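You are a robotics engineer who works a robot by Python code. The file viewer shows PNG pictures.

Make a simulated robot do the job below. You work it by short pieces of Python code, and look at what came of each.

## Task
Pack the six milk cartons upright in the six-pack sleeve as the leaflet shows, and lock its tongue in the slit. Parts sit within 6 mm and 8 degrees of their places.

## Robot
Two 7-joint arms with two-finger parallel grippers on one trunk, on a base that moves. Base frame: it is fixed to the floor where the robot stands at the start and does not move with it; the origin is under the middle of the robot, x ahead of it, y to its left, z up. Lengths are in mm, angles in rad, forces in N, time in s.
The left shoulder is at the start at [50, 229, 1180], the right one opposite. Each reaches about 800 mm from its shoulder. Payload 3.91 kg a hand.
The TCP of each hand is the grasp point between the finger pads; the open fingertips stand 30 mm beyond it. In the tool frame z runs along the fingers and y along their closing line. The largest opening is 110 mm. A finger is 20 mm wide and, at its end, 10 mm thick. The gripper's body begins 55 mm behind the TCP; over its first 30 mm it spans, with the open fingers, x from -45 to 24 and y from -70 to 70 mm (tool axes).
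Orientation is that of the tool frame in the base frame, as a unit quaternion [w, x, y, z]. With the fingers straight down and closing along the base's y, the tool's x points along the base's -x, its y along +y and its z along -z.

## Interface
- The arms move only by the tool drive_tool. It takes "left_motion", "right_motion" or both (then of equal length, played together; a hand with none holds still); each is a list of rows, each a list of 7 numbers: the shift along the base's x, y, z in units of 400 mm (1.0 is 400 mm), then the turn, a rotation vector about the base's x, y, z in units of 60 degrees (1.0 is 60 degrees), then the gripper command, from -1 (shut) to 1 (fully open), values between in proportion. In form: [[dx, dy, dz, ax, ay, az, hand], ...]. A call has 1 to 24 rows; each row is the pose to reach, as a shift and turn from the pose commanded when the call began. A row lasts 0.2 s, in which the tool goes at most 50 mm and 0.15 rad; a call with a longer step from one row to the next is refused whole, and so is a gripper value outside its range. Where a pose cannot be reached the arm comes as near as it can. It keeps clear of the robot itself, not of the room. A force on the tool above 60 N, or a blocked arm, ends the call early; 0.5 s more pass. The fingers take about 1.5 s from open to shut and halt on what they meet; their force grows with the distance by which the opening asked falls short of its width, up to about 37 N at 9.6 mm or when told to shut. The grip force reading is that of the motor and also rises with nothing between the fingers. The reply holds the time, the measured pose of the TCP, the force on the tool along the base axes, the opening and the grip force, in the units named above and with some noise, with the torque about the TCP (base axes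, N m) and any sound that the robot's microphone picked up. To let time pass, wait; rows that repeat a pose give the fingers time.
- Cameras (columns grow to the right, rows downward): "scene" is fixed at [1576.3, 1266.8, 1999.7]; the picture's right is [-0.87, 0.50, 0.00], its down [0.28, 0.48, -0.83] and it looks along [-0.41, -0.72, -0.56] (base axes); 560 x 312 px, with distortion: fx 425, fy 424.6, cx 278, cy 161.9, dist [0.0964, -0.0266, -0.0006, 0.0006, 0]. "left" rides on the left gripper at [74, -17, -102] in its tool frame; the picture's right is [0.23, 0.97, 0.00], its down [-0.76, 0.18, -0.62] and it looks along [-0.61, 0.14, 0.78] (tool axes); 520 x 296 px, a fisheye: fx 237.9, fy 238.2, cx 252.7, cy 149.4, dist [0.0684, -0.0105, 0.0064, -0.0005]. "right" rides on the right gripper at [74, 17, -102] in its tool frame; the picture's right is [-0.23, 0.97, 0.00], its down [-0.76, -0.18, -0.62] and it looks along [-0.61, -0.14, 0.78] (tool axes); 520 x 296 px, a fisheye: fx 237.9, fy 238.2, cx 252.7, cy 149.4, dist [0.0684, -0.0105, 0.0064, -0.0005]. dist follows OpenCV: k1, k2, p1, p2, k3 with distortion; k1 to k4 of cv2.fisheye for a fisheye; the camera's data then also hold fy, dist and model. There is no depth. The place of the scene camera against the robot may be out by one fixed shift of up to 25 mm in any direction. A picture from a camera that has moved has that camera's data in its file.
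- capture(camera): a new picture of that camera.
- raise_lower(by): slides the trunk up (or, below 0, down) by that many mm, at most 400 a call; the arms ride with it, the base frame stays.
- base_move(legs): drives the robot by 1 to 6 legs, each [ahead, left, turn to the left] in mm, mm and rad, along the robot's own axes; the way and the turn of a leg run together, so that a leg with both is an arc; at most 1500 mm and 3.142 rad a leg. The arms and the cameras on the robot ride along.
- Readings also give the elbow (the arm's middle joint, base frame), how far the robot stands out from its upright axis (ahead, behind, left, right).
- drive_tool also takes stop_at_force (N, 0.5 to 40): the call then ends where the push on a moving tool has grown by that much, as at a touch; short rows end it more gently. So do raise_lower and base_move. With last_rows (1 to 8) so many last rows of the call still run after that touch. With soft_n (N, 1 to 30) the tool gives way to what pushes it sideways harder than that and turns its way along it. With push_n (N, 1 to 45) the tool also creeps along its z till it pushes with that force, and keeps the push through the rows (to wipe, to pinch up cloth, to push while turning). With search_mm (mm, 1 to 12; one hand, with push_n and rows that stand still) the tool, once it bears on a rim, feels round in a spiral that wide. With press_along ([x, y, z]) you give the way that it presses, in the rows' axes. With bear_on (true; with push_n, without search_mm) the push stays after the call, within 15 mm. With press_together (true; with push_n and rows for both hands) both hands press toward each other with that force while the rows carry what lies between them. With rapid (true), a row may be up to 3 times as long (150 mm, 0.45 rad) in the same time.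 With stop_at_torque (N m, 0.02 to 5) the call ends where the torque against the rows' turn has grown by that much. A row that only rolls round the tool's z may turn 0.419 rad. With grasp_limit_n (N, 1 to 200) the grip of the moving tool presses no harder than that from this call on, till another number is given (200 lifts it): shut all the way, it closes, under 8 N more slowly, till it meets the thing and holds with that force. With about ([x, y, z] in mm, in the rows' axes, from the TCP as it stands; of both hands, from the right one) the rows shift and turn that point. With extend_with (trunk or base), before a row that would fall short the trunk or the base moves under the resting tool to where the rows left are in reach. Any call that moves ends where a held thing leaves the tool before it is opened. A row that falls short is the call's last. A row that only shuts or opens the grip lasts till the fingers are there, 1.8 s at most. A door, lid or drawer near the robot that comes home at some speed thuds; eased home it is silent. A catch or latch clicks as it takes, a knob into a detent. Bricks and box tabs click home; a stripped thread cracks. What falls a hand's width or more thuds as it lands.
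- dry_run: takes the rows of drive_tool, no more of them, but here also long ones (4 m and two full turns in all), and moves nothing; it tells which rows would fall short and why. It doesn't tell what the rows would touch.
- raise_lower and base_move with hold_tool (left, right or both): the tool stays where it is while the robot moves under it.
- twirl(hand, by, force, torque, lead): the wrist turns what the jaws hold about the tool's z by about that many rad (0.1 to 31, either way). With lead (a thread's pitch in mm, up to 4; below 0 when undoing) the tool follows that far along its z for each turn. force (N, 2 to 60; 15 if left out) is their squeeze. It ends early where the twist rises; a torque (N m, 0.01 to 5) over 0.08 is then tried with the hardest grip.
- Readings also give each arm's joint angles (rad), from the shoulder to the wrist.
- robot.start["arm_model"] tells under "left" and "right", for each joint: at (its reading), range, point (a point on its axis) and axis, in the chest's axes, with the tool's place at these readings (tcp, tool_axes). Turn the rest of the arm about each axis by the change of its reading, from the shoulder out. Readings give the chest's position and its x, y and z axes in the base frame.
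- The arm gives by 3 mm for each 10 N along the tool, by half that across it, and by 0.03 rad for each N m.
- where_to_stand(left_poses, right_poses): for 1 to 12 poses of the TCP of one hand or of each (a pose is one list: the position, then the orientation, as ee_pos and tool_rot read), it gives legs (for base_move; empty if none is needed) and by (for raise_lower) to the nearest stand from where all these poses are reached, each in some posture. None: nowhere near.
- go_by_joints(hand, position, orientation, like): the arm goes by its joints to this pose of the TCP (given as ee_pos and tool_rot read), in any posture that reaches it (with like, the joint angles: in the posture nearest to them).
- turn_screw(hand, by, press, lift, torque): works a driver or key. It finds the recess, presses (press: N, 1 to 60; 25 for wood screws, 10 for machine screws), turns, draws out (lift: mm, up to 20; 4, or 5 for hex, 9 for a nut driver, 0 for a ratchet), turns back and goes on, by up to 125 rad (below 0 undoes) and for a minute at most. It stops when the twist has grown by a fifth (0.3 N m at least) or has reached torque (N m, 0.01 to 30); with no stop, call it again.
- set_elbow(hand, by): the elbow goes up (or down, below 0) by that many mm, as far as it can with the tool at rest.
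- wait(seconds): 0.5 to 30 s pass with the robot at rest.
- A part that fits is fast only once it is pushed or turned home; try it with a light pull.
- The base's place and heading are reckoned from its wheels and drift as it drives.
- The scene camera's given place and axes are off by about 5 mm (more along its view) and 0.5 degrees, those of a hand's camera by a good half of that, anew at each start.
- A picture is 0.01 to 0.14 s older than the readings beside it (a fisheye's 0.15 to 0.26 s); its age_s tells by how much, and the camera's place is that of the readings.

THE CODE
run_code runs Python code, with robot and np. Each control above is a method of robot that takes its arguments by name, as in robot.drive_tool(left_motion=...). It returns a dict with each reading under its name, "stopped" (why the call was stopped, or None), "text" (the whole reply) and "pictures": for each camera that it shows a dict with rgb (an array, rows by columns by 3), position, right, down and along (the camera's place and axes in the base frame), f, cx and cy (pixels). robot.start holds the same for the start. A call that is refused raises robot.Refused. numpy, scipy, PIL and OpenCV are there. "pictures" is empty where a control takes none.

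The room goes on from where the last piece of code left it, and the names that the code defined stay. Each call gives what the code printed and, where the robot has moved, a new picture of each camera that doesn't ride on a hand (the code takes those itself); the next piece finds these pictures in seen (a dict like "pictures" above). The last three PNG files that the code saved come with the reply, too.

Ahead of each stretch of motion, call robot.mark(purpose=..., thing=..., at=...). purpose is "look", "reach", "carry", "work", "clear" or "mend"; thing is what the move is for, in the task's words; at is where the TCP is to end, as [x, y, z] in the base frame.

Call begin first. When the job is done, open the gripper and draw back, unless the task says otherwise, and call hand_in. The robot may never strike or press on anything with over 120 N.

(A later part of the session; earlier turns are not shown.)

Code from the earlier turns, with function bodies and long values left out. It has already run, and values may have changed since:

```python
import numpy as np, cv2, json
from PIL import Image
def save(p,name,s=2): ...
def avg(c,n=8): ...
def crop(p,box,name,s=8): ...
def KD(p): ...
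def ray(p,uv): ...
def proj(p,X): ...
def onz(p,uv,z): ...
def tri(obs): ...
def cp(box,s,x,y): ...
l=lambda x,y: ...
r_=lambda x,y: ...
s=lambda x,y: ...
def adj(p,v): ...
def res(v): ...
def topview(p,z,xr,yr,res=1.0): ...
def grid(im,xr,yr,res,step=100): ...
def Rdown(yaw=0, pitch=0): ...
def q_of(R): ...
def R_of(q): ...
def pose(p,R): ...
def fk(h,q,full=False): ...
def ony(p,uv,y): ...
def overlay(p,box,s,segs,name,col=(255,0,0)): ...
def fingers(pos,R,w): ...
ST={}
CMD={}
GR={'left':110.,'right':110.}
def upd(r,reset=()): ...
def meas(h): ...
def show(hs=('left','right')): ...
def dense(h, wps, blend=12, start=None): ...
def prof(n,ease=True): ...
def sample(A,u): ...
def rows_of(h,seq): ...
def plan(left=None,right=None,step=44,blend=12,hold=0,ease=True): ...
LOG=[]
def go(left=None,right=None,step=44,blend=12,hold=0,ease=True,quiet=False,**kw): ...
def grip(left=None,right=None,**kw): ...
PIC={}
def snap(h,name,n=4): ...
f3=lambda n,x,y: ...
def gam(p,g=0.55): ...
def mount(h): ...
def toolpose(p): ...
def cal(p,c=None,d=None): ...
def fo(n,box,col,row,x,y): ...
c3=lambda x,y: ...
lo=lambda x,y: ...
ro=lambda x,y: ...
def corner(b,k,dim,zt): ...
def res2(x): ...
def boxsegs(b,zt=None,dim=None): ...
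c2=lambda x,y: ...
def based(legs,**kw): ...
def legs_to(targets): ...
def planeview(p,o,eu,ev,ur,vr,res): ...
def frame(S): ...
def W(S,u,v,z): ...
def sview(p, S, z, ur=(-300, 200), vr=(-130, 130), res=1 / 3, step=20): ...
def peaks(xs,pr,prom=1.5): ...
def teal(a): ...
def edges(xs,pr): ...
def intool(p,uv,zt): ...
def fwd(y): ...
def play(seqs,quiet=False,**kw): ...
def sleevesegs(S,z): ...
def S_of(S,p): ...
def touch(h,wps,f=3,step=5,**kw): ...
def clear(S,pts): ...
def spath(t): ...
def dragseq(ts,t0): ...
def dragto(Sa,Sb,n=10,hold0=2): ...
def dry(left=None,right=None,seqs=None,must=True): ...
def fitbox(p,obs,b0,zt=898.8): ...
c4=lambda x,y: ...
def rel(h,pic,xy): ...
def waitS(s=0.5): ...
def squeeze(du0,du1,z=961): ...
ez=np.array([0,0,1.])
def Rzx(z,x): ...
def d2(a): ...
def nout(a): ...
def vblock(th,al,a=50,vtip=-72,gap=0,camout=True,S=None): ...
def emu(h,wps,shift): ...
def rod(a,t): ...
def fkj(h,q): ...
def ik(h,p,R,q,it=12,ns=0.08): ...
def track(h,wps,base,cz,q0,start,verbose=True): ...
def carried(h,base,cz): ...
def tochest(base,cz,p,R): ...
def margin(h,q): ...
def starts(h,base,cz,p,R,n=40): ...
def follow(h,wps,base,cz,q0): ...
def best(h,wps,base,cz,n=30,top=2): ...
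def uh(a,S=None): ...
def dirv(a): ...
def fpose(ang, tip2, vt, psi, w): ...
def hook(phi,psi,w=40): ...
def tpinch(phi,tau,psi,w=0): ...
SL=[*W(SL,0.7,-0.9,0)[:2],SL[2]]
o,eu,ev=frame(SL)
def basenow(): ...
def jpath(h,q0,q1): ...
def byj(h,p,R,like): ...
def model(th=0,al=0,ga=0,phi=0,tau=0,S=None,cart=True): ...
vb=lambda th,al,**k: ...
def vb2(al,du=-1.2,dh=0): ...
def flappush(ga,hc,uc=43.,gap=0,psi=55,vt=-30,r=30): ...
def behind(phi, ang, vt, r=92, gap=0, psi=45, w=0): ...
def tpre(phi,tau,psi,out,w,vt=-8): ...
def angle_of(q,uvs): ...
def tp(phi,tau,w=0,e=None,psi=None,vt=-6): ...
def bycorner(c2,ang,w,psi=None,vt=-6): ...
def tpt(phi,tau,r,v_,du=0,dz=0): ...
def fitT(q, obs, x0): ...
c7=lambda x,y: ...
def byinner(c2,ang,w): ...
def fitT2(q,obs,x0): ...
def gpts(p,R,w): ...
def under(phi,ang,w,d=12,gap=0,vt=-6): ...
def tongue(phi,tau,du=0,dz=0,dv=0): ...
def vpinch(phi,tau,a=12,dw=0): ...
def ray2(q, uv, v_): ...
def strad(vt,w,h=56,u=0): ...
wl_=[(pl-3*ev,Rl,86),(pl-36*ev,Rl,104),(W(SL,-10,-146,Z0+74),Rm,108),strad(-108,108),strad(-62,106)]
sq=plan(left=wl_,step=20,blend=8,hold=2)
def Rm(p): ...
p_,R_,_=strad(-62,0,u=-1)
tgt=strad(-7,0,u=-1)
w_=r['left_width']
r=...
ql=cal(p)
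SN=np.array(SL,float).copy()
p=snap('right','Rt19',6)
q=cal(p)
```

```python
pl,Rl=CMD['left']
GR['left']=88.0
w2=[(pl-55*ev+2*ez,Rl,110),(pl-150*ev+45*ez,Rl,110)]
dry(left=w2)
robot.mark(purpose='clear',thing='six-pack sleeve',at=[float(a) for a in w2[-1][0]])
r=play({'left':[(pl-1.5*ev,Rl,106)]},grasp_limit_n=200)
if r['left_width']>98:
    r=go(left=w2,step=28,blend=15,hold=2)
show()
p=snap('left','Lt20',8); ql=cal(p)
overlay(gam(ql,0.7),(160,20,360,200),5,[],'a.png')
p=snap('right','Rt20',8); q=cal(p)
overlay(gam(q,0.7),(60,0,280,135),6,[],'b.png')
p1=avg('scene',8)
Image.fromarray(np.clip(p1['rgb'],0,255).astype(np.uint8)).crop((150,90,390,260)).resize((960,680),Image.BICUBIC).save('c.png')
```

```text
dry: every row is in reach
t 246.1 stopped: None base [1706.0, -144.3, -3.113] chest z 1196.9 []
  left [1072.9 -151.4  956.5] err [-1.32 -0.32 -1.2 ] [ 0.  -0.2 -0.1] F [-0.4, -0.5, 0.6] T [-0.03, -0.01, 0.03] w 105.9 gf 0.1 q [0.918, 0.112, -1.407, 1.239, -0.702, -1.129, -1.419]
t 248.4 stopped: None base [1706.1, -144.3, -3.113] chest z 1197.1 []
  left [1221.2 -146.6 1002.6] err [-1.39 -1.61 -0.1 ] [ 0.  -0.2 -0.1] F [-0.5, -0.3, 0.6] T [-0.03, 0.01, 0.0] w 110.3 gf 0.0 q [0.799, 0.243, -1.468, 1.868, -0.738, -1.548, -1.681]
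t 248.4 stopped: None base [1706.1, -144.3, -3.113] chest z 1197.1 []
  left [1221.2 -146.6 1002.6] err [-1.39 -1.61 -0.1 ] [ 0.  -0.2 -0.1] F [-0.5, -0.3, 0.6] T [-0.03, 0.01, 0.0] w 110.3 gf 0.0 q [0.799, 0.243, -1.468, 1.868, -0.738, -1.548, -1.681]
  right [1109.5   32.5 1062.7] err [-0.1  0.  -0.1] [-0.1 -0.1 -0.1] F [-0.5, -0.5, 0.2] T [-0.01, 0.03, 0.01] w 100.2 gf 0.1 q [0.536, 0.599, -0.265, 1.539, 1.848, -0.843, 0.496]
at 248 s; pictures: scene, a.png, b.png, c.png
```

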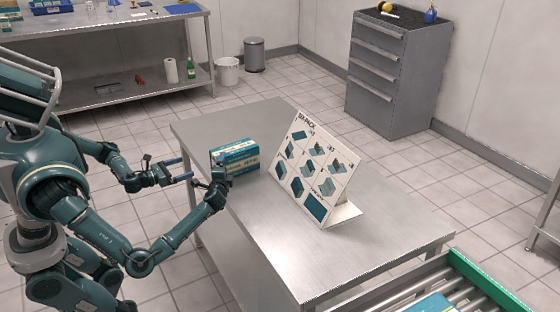

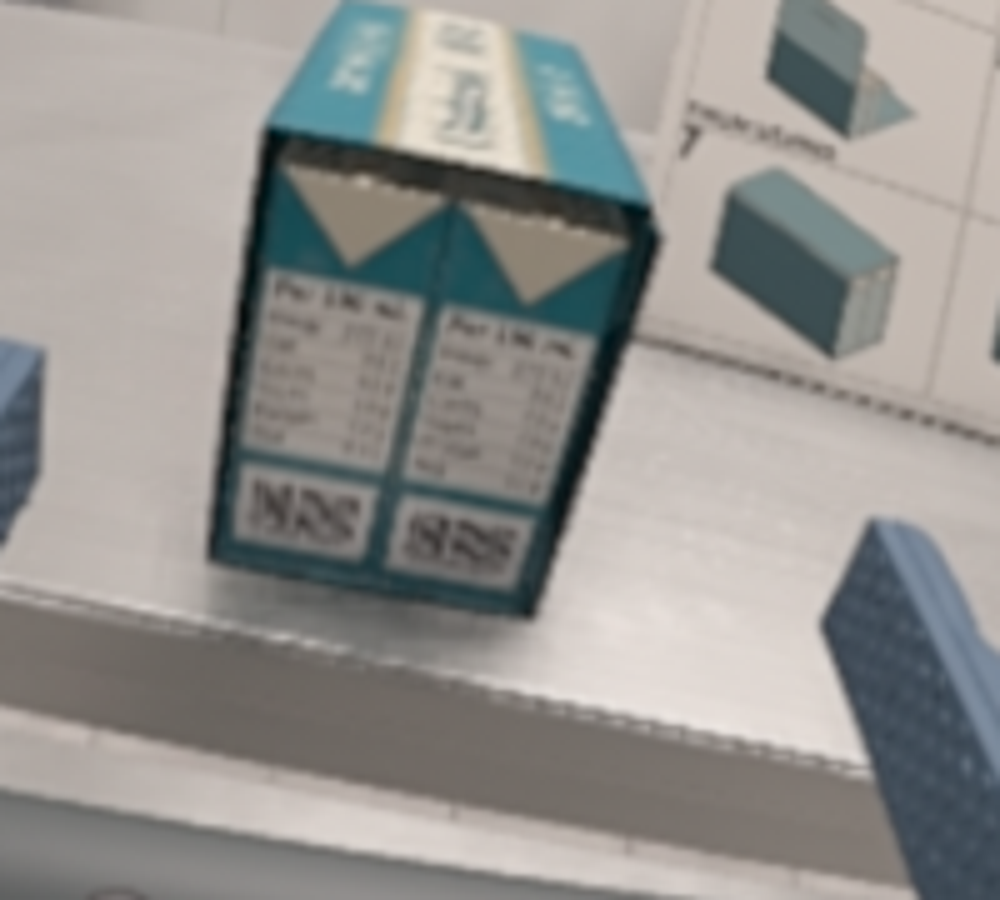

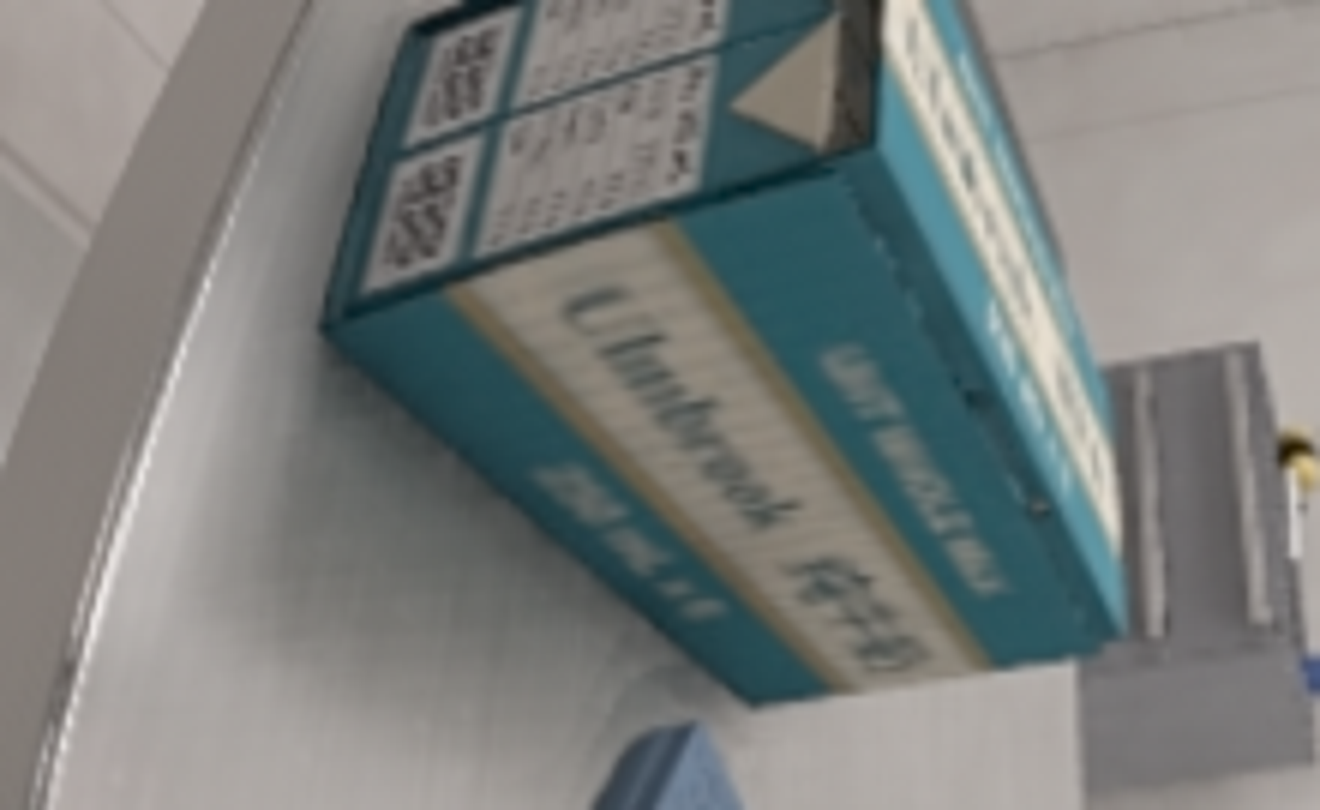

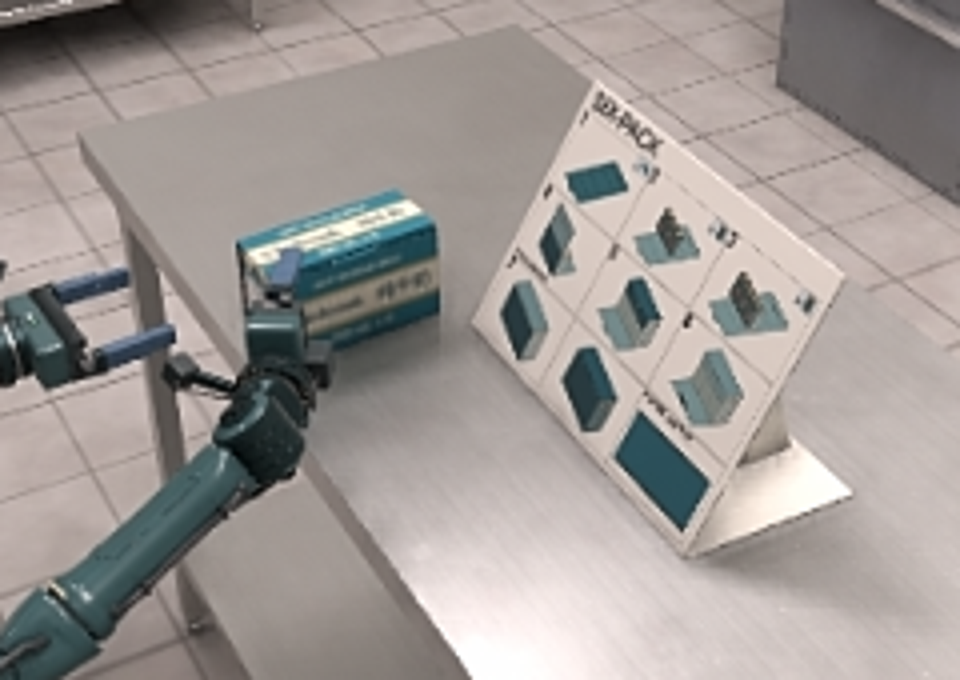

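```python
a0=np.asarray(PIC['Rt20']['rgb']); r=robot.wait(seconds=3); print([l for l in r['text'].split('\n') if 'heard' in l])
p=snap('right','Rt21',8); q=cal(p); print('picture change over the pack',np.abs(a0-p['rgb'])[:125,110:250].mean())
ql=cal(snap('left','Lt21',8))
Bx=(160,20)
pts={'back bottom':(209,560),'front bottom':(536,617),'back top':(264,130),'front top crease':(652,209),'tongue panel top':(662,232),
     'back carton top back':(279,164),'seam top':(452,203),'front carton top front':(630,241),'seam bottom':(379,585)}
U={k:ray2(ql,cp(Bx,5,*uv),-96+53.5+(0 if 'carton' not in k and 'seam' not in k else 1.5)) for k,uv in pts.items()}
c=(U['back bottom']+U['front bottom'])/2
for k,v in U.items(): print(k,(v-c).round(1))
an=lambda a,b:np.degrees(np.arctan2(*(U[b]-U[a])[::-1]))
print('base %.1f back %.1f top %.1f front %.1f seam %.1f'%(an('back bottom','front bottom'),an('back bottom','back top'),an('back top','front top crease'),an('front bottom','tongue panel top'),an('seam bottom','seam top')))
overlay(gam(q,0.6),(190,35,260,115),12,[],'b.png');
```

```text
[]
picture change over the pack 1.0333714285714286
back bottom [-42.8  -0.4]
front bottom [42.8  0.4]
back top [-44.1 109.8]
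front top crease [ 39.1 111.1]
tongue panel top [ 42.8 106.7]
back carton top back [-40.  102.7]
seam top [ -2.5 101.8]
front carton top front [ 36.9 102.5]
seam bottom [1.1 0.3]
base 0.6 back 90.7 top 0.9 front 90.0 seam 92.0
at 251 s; pictures: scene, b.png
```

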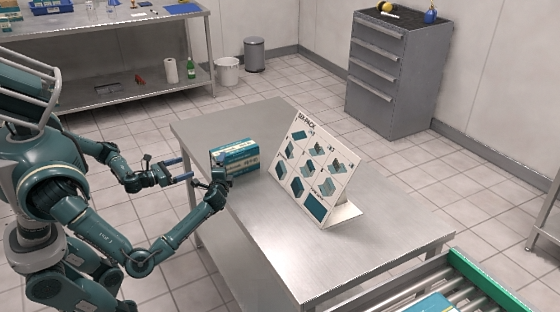

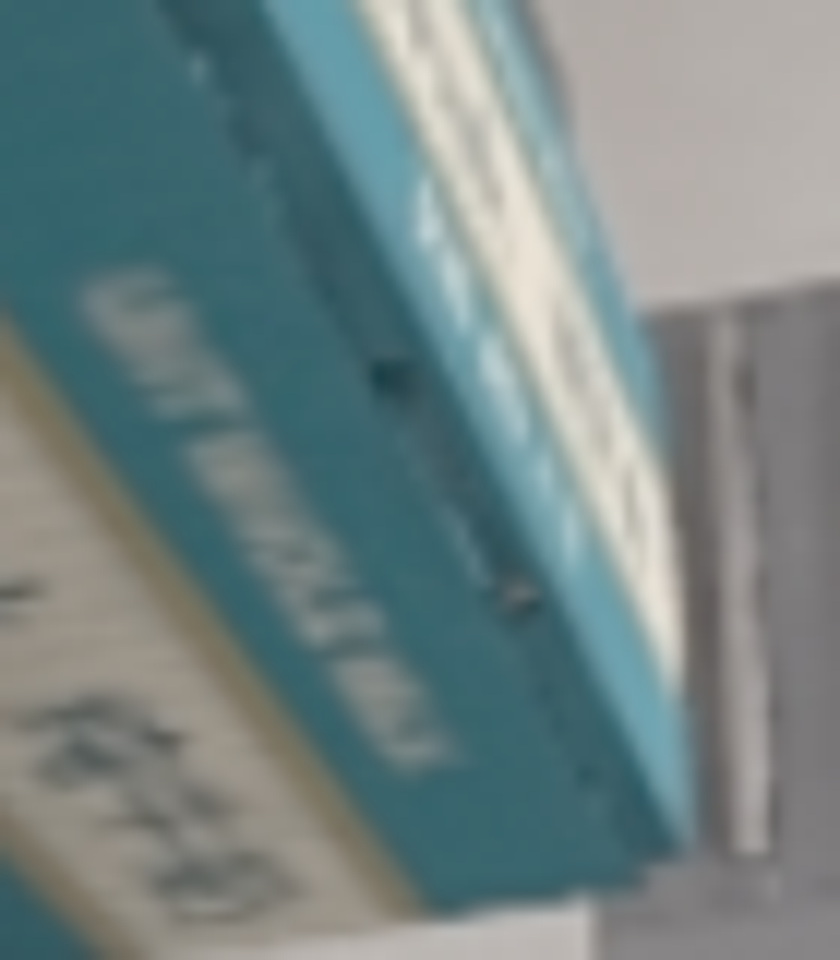

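Request:
hand_in()

```text
Handed in.
```

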